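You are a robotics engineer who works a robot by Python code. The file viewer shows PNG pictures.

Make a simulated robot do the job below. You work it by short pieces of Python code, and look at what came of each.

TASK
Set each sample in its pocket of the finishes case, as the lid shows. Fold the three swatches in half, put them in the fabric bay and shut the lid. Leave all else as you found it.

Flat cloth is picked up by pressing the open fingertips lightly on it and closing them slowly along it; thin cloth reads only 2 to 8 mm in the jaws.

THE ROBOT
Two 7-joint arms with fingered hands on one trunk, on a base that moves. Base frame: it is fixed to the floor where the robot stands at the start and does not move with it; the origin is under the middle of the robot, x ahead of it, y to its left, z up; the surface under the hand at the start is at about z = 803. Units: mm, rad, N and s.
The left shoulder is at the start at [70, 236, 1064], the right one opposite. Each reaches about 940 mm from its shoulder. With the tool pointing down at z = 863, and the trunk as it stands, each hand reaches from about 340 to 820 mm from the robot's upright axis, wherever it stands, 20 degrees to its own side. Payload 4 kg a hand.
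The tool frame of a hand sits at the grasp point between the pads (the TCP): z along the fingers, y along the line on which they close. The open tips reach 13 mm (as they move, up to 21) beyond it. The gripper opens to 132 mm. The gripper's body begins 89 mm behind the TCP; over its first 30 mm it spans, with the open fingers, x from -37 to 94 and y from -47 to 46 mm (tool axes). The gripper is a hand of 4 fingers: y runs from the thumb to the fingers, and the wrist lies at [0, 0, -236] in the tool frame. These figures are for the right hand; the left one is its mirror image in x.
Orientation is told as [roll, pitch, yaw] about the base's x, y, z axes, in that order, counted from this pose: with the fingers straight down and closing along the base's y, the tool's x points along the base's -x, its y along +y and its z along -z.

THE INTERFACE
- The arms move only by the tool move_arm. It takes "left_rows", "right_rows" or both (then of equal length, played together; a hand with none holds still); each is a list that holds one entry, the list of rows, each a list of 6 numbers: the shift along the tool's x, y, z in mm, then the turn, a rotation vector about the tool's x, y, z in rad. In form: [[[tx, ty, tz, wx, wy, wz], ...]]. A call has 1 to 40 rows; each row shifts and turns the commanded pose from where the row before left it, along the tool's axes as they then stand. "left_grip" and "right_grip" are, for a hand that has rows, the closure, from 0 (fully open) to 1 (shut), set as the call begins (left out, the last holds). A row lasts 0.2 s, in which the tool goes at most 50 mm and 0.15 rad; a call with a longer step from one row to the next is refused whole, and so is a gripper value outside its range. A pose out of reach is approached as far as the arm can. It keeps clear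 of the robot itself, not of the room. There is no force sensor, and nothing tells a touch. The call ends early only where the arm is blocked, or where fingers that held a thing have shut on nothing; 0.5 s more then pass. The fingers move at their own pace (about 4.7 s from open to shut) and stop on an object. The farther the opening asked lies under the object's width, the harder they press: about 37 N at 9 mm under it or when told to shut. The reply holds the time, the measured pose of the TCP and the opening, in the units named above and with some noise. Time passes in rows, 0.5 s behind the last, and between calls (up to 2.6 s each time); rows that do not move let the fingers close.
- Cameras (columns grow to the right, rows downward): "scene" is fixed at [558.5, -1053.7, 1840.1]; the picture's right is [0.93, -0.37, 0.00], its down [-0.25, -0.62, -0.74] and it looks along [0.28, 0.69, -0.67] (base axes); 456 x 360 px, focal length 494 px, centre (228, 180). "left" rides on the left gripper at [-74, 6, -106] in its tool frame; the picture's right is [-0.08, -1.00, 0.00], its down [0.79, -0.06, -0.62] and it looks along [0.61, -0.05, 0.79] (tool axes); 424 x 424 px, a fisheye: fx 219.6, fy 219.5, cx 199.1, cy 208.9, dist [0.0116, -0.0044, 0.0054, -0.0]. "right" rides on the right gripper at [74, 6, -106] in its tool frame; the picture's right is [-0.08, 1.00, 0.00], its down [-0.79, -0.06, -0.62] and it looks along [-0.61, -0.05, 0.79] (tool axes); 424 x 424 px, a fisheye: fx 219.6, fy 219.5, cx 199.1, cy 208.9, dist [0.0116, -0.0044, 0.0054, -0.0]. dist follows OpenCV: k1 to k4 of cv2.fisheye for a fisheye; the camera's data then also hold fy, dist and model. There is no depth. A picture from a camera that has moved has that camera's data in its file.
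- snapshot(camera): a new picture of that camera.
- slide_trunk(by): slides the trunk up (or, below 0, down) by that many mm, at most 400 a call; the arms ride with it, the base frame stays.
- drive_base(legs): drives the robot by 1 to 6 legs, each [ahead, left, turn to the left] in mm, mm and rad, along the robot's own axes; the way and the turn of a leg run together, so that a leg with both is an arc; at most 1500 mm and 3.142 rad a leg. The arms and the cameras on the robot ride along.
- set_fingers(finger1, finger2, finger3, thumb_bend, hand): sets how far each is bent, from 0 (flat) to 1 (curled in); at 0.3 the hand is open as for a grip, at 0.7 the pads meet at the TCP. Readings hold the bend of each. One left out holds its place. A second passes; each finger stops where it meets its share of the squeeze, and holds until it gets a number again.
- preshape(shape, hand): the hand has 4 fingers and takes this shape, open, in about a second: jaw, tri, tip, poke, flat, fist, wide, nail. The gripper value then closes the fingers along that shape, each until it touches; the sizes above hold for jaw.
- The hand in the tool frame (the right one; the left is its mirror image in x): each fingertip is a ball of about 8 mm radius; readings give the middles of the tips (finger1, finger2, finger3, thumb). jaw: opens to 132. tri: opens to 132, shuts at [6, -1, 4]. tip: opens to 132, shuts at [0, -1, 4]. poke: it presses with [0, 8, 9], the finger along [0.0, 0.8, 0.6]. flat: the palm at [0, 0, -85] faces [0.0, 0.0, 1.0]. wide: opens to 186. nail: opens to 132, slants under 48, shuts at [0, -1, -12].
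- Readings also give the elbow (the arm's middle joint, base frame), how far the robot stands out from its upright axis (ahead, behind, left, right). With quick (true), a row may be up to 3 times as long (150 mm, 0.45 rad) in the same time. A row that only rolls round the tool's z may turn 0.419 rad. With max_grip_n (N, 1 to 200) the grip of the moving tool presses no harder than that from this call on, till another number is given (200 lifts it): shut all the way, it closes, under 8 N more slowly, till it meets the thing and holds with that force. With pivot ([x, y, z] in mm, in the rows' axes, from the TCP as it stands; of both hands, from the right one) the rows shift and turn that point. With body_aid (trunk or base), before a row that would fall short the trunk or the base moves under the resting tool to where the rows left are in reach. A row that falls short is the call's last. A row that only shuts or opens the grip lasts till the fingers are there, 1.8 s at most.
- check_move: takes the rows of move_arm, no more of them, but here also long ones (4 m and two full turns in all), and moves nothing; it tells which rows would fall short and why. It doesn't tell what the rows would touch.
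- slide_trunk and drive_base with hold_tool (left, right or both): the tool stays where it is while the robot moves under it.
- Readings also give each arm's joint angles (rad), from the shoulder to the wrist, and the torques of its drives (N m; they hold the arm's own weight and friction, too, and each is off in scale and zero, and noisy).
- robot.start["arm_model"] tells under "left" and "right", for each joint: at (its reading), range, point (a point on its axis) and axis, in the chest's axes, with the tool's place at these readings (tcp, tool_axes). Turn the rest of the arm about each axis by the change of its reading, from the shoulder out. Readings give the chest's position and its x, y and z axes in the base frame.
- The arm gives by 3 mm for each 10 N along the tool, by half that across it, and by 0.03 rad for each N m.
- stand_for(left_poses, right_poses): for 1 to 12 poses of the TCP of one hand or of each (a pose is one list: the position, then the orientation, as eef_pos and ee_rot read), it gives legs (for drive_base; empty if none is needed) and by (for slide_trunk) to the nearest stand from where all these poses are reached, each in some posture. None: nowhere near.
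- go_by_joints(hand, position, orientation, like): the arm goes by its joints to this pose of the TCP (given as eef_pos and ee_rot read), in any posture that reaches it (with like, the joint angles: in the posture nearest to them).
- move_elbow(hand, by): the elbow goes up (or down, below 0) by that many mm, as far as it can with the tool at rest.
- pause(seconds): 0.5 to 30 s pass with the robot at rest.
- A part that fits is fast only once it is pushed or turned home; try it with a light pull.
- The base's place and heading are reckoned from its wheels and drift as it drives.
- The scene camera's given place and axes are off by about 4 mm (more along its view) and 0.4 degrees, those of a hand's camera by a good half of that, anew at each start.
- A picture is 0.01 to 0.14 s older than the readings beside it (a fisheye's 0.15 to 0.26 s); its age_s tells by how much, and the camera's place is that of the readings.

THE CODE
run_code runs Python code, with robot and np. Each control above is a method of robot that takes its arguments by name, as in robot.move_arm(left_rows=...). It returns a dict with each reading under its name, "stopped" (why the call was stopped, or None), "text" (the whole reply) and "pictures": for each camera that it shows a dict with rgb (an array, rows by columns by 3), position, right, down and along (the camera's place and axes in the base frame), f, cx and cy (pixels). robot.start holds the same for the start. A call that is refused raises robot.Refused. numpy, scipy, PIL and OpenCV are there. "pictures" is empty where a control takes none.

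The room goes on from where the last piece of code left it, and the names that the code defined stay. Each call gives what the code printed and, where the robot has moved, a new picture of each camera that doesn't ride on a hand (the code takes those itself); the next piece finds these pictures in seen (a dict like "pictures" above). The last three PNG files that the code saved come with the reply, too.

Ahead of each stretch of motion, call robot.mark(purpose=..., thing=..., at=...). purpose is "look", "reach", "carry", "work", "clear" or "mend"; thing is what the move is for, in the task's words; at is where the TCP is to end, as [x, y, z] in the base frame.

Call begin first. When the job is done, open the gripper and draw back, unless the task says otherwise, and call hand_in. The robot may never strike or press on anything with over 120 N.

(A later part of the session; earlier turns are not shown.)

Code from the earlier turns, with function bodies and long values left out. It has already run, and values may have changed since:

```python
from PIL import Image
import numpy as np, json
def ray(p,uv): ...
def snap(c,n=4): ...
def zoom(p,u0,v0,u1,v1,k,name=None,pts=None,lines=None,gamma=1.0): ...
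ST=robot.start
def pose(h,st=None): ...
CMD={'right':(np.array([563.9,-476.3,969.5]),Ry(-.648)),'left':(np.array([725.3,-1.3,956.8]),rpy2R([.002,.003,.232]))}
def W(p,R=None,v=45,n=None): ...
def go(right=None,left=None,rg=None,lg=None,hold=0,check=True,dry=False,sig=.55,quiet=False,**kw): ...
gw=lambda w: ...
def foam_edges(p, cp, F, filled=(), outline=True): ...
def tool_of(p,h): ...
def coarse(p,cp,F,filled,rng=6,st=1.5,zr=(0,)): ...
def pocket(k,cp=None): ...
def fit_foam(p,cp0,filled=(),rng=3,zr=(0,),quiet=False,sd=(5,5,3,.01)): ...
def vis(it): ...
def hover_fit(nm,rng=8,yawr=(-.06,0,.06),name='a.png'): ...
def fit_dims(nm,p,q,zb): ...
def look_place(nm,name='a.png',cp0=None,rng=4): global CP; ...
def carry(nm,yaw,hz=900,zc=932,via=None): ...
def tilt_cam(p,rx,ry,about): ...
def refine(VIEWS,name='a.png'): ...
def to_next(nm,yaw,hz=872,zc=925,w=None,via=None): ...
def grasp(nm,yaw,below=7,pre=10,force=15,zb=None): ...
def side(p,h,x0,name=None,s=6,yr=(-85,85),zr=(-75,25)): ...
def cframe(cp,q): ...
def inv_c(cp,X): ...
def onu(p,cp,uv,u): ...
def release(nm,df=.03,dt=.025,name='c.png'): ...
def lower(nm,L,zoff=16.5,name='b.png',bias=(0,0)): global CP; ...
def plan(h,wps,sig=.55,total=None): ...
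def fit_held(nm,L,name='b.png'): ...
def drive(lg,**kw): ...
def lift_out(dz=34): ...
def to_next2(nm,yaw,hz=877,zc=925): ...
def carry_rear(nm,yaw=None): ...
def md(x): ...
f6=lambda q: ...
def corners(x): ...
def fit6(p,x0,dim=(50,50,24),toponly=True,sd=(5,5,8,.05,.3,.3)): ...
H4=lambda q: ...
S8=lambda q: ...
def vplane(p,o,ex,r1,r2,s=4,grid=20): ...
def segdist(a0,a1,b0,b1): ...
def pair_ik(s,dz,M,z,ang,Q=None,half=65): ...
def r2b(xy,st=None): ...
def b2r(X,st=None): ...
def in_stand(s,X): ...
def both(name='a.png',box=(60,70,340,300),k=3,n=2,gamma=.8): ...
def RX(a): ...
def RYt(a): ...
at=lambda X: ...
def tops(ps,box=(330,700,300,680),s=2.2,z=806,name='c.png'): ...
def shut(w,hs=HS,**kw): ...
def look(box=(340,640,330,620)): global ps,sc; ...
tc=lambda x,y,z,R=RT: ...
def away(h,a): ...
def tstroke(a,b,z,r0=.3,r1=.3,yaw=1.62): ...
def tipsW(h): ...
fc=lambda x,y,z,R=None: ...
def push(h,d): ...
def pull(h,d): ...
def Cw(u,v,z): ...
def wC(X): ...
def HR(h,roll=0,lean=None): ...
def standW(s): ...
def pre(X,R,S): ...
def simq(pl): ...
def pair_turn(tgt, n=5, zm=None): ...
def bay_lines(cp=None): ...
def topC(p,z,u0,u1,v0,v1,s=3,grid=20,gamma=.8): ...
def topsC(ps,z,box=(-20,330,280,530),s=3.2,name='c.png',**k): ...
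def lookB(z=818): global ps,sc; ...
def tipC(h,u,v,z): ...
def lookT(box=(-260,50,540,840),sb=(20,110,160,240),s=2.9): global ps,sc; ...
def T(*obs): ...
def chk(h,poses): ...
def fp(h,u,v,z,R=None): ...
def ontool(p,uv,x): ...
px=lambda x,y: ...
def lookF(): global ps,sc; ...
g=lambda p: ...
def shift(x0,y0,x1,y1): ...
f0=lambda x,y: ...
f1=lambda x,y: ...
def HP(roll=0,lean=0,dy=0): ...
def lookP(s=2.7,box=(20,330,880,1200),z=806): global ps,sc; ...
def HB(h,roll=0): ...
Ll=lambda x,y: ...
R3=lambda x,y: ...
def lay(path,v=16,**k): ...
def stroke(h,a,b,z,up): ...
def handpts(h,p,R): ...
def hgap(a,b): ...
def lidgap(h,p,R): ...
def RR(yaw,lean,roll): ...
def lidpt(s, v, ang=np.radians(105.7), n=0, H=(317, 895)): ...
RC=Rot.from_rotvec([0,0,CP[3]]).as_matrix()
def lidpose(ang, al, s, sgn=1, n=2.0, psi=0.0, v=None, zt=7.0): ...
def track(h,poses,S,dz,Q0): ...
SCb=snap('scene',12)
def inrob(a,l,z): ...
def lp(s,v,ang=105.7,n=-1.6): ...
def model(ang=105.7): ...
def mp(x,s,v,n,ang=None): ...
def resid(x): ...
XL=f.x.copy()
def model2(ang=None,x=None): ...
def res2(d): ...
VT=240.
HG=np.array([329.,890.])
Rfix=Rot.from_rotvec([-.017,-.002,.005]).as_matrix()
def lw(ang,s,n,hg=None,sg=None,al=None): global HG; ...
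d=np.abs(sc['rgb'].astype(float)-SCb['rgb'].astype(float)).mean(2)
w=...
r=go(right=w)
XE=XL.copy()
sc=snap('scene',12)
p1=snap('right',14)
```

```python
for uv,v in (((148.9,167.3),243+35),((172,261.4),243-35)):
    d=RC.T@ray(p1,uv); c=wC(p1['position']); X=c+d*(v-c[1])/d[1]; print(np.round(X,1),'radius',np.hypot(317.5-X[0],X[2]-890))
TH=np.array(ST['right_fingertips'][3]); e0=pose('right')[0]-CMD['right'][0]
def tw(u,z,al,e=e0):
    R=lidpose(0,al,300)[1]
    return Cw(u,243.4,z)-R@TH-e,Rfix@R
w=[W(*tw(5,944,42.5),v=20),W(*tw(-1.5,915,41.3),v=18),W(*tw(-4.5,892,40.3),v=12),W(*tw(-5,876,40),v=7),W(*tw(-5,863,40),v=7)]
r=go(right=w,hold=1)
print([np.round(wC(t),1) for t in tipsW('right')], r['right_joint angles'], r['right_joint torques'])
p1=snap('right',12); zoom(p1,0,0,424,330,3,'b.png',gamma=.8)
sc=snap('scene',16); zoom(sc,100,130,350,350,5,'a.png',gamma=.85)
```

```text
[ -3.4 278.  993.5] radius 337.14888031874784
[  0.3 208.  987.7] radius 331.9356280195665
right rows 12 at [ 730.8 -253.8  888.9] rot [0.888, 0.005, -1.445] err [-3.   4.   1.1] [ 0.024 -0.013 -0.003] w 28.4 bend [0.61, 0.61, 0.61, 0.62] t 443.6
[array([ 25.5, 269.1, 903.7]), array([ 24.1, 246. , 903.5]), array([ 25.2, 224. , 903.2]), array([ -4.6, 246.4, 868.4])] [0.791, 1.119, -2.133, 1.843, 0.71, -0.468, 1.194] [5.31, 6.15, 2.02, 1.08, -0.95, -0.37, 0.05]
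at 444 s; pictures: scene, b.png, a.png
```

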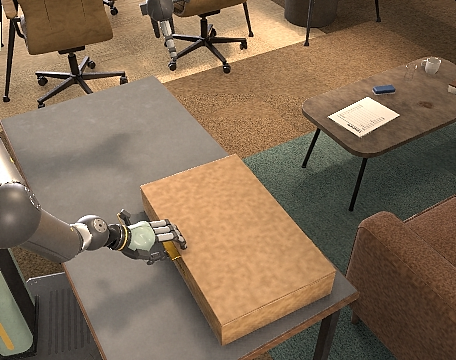

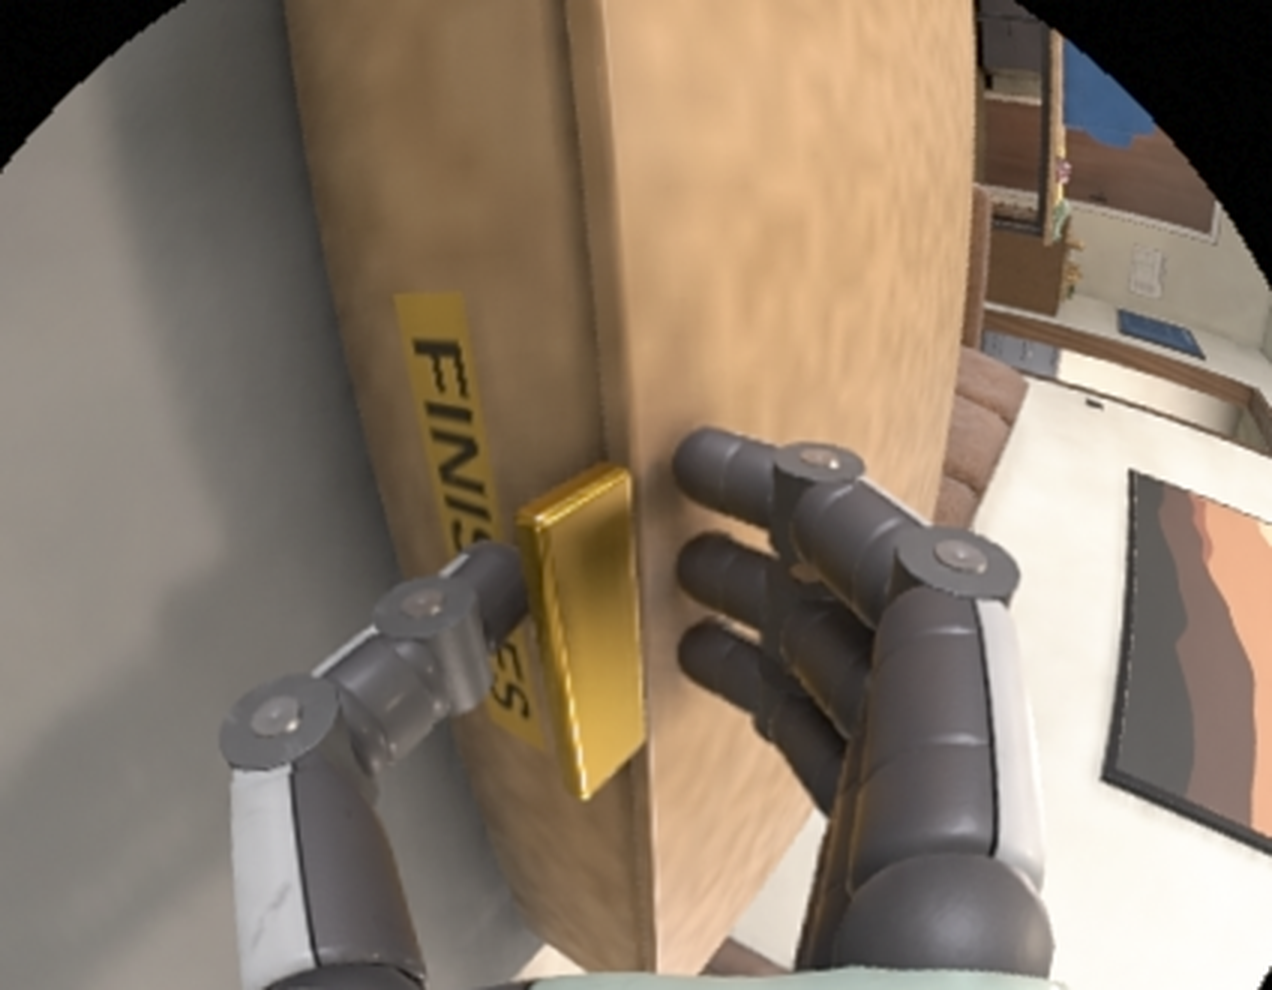

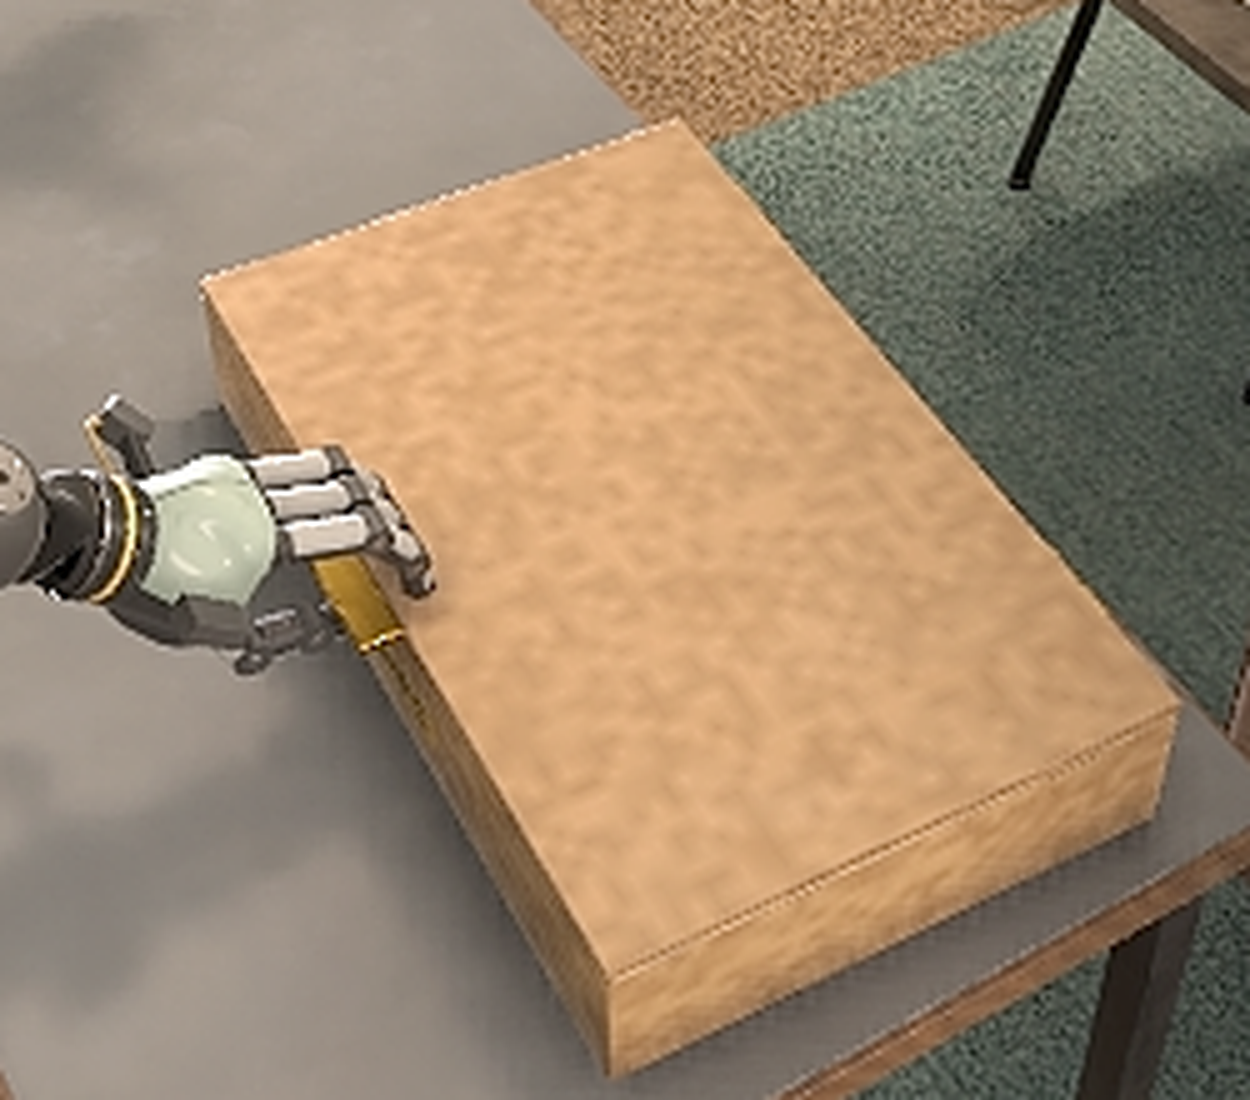

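```python
p0,R0=CMD['right']
Rend=Rfix@lidpose(0,55,300)[1]
w=[W(p0+RC@[-4,0,7],R0,n=1.2),W(p0+RC@[-38,0,12],R0,v=22),W(p0+RC@[-62,0,50],R0,v=35),W(p0+RC@[-60,0,175],Rend,v=42)]
robot.mark(purpose='clear',thing='lid',at=[float(x) for x in w[-1][0]])
r=go(right=w,rg=0.0,hold=4)
print([np.round(wC(t),1) for t in tipsW('right')])
p1=snap('right',12); zoom(p1,0,0,424,330,3,'b.png',gamma=.8)
sc=snap('scene',20); zoom(sc,100,130,370,360,5,'a.png',gamma=.85)
s0=robot.start['pictures']['scene']
Image.fromarray(np.concatenate([np.array(zoom(p,0,0,456,360,2)) for p in (s0,sc)],1)).save('c.png')
```

```text
right rows 13 at [ 672.8 -264.  1057.5] rot [0.607, 0.002, -1.445] err [-1.4  1.2 -5.3] [ 0.018  0.006 -0.003] w 132.0 bend [0.3, 0.3, 0.3, 0.25] t 446.9
[array([  10.4,  266.3, 1095.9]), array([  11.1,  243.6, 1094.9]), array([  11.3,  220. , 1096.1]), array([-112.2,  242.8, 1011. ])]
at 447 s; pictures: scene, b.png, a.png, c.png
```

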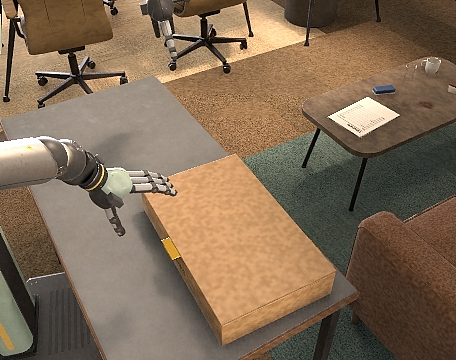

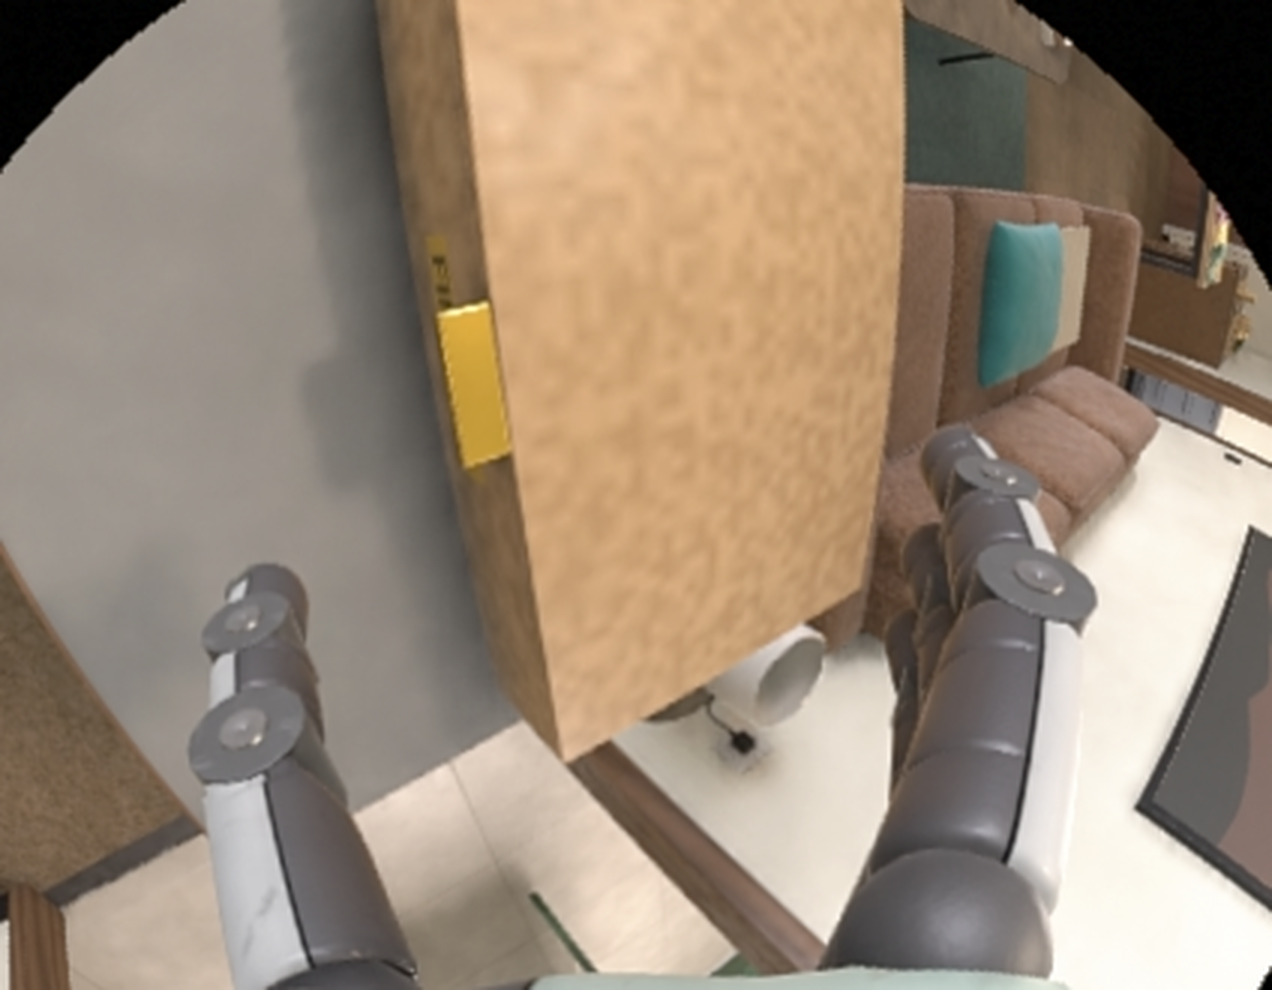

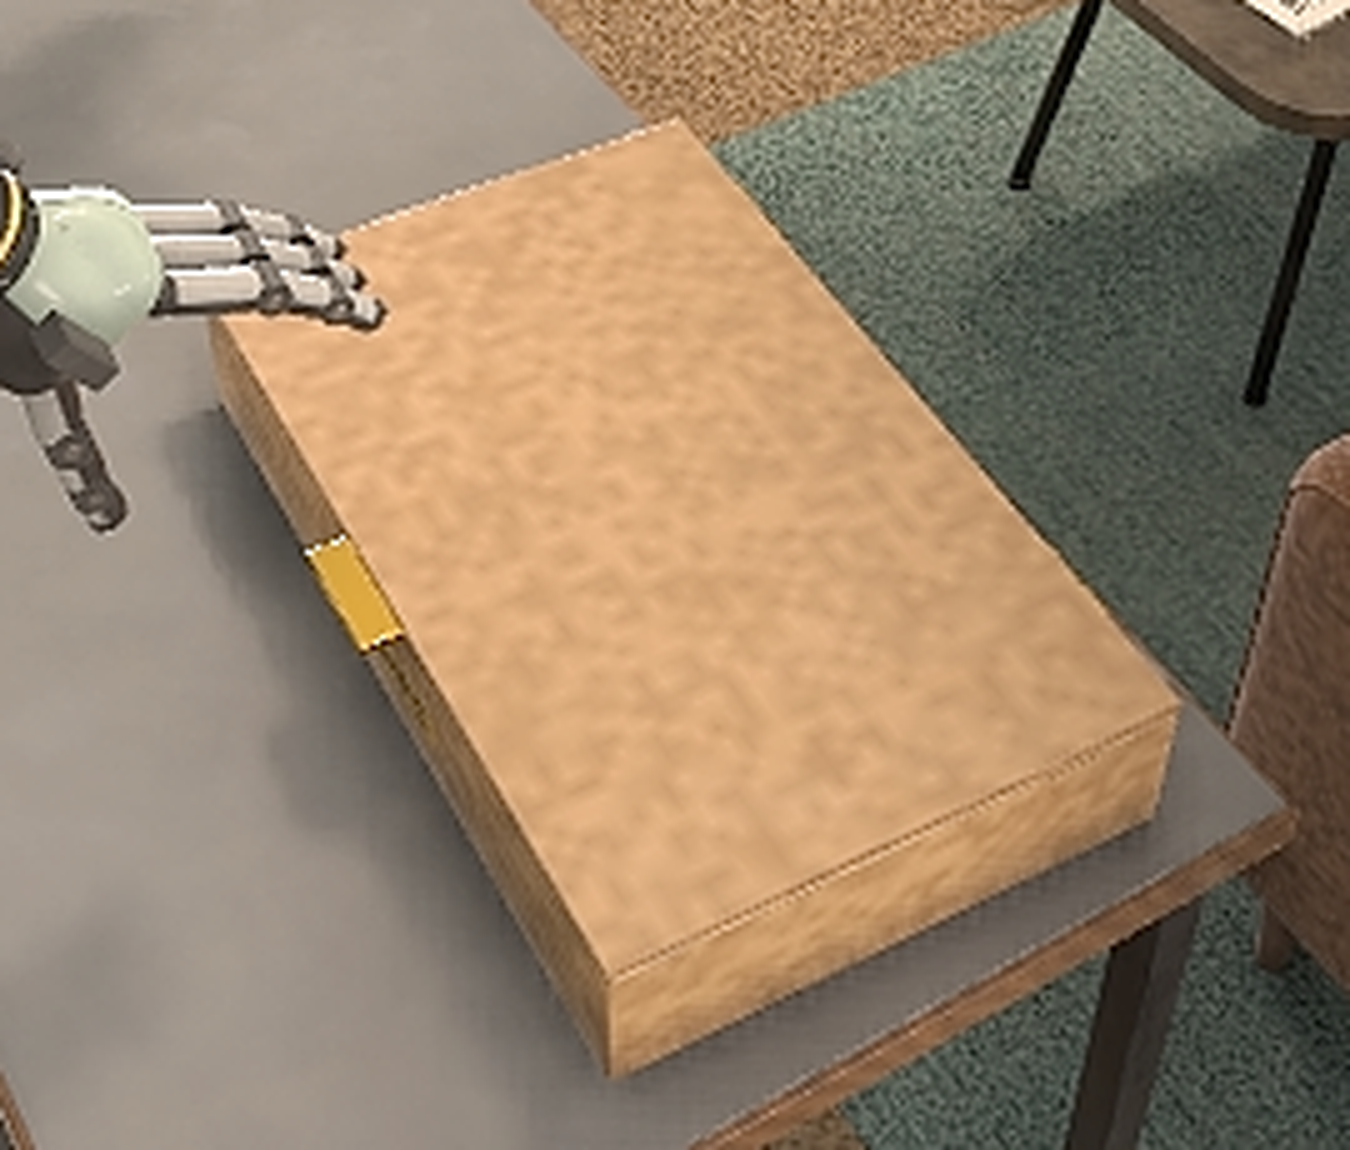

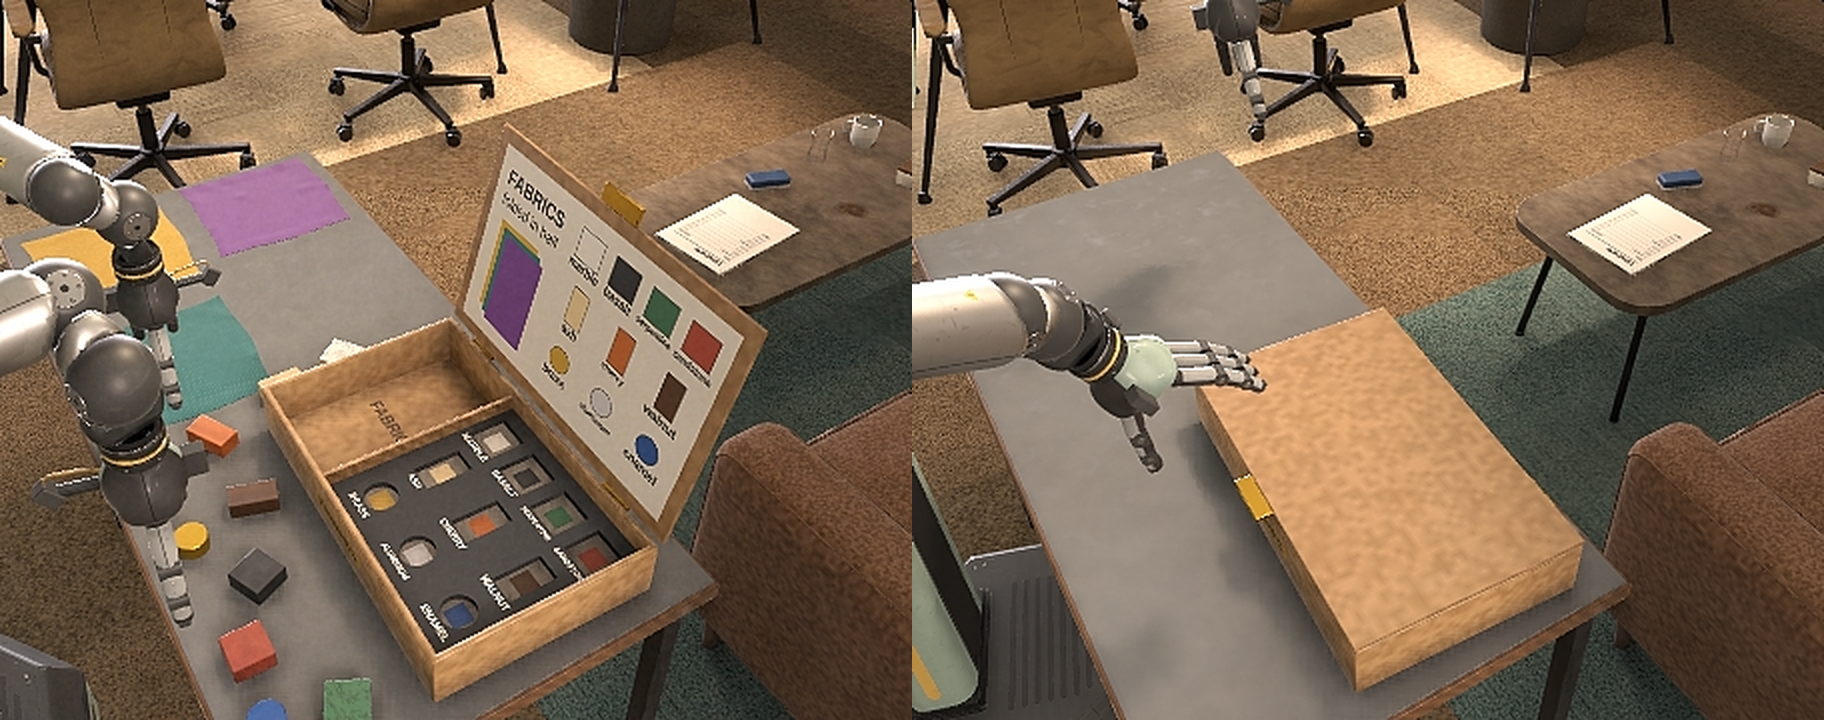

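```python
Image.fromarray(np.concatenate([np.concatenate([np.array(zoom(p,*b,10)) for b in ((200,315,240,355),(310,262,350,302),(122,178,162,218))],1) for p in (s0,sc)],0)).save('a.png')
def onp(uv,z):
    d=ray(sc,uv); return sc['position']+d*(z-sc['position'][2])/d[2]
for a,b in (((217.5,350),(222,345.5)),((325.5,297),(330.5,293.5))): print(np.round(onp(b,803)-onp(a,803),1))
print(ST['left_width'],ST['right_width'])
```

```text
[13.5  6.5  0. ]
[16.8  4.3  0. ]
131.6 132.0
at 447 s; pictures: a.png
```

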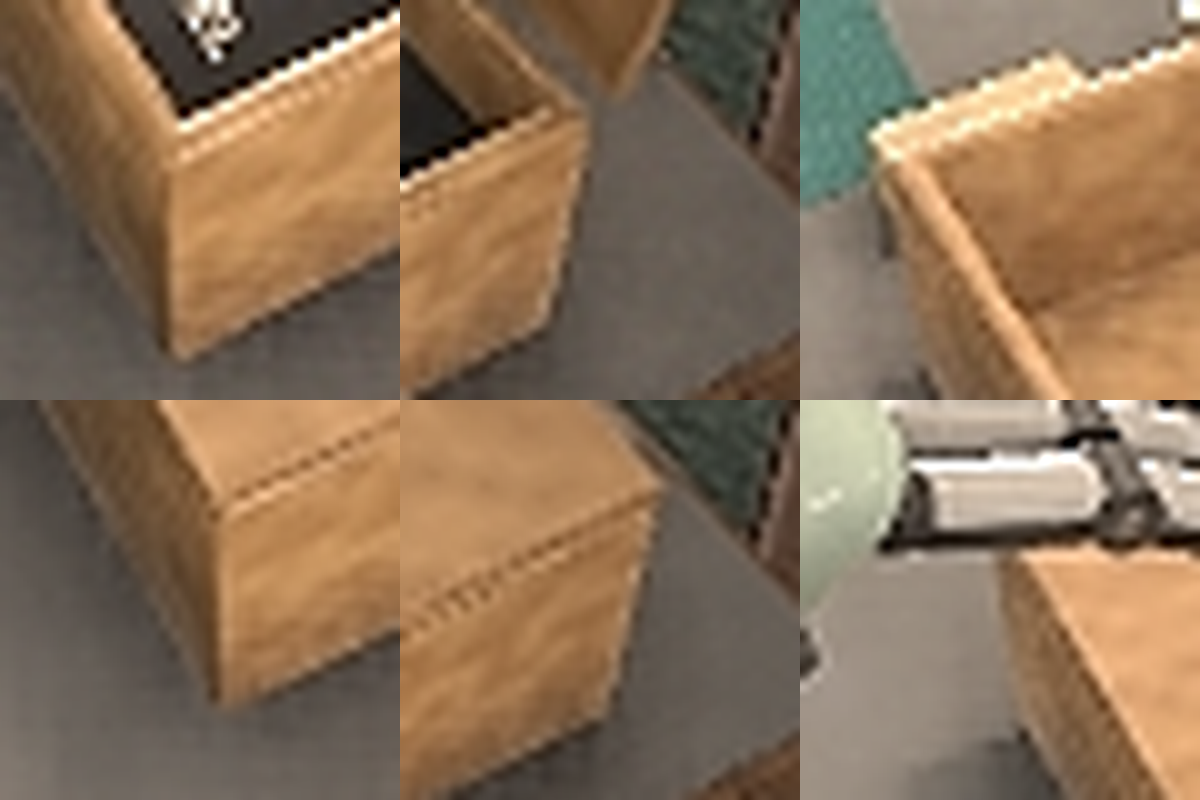

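Request:
hand_in()

```text
Handed in.
```

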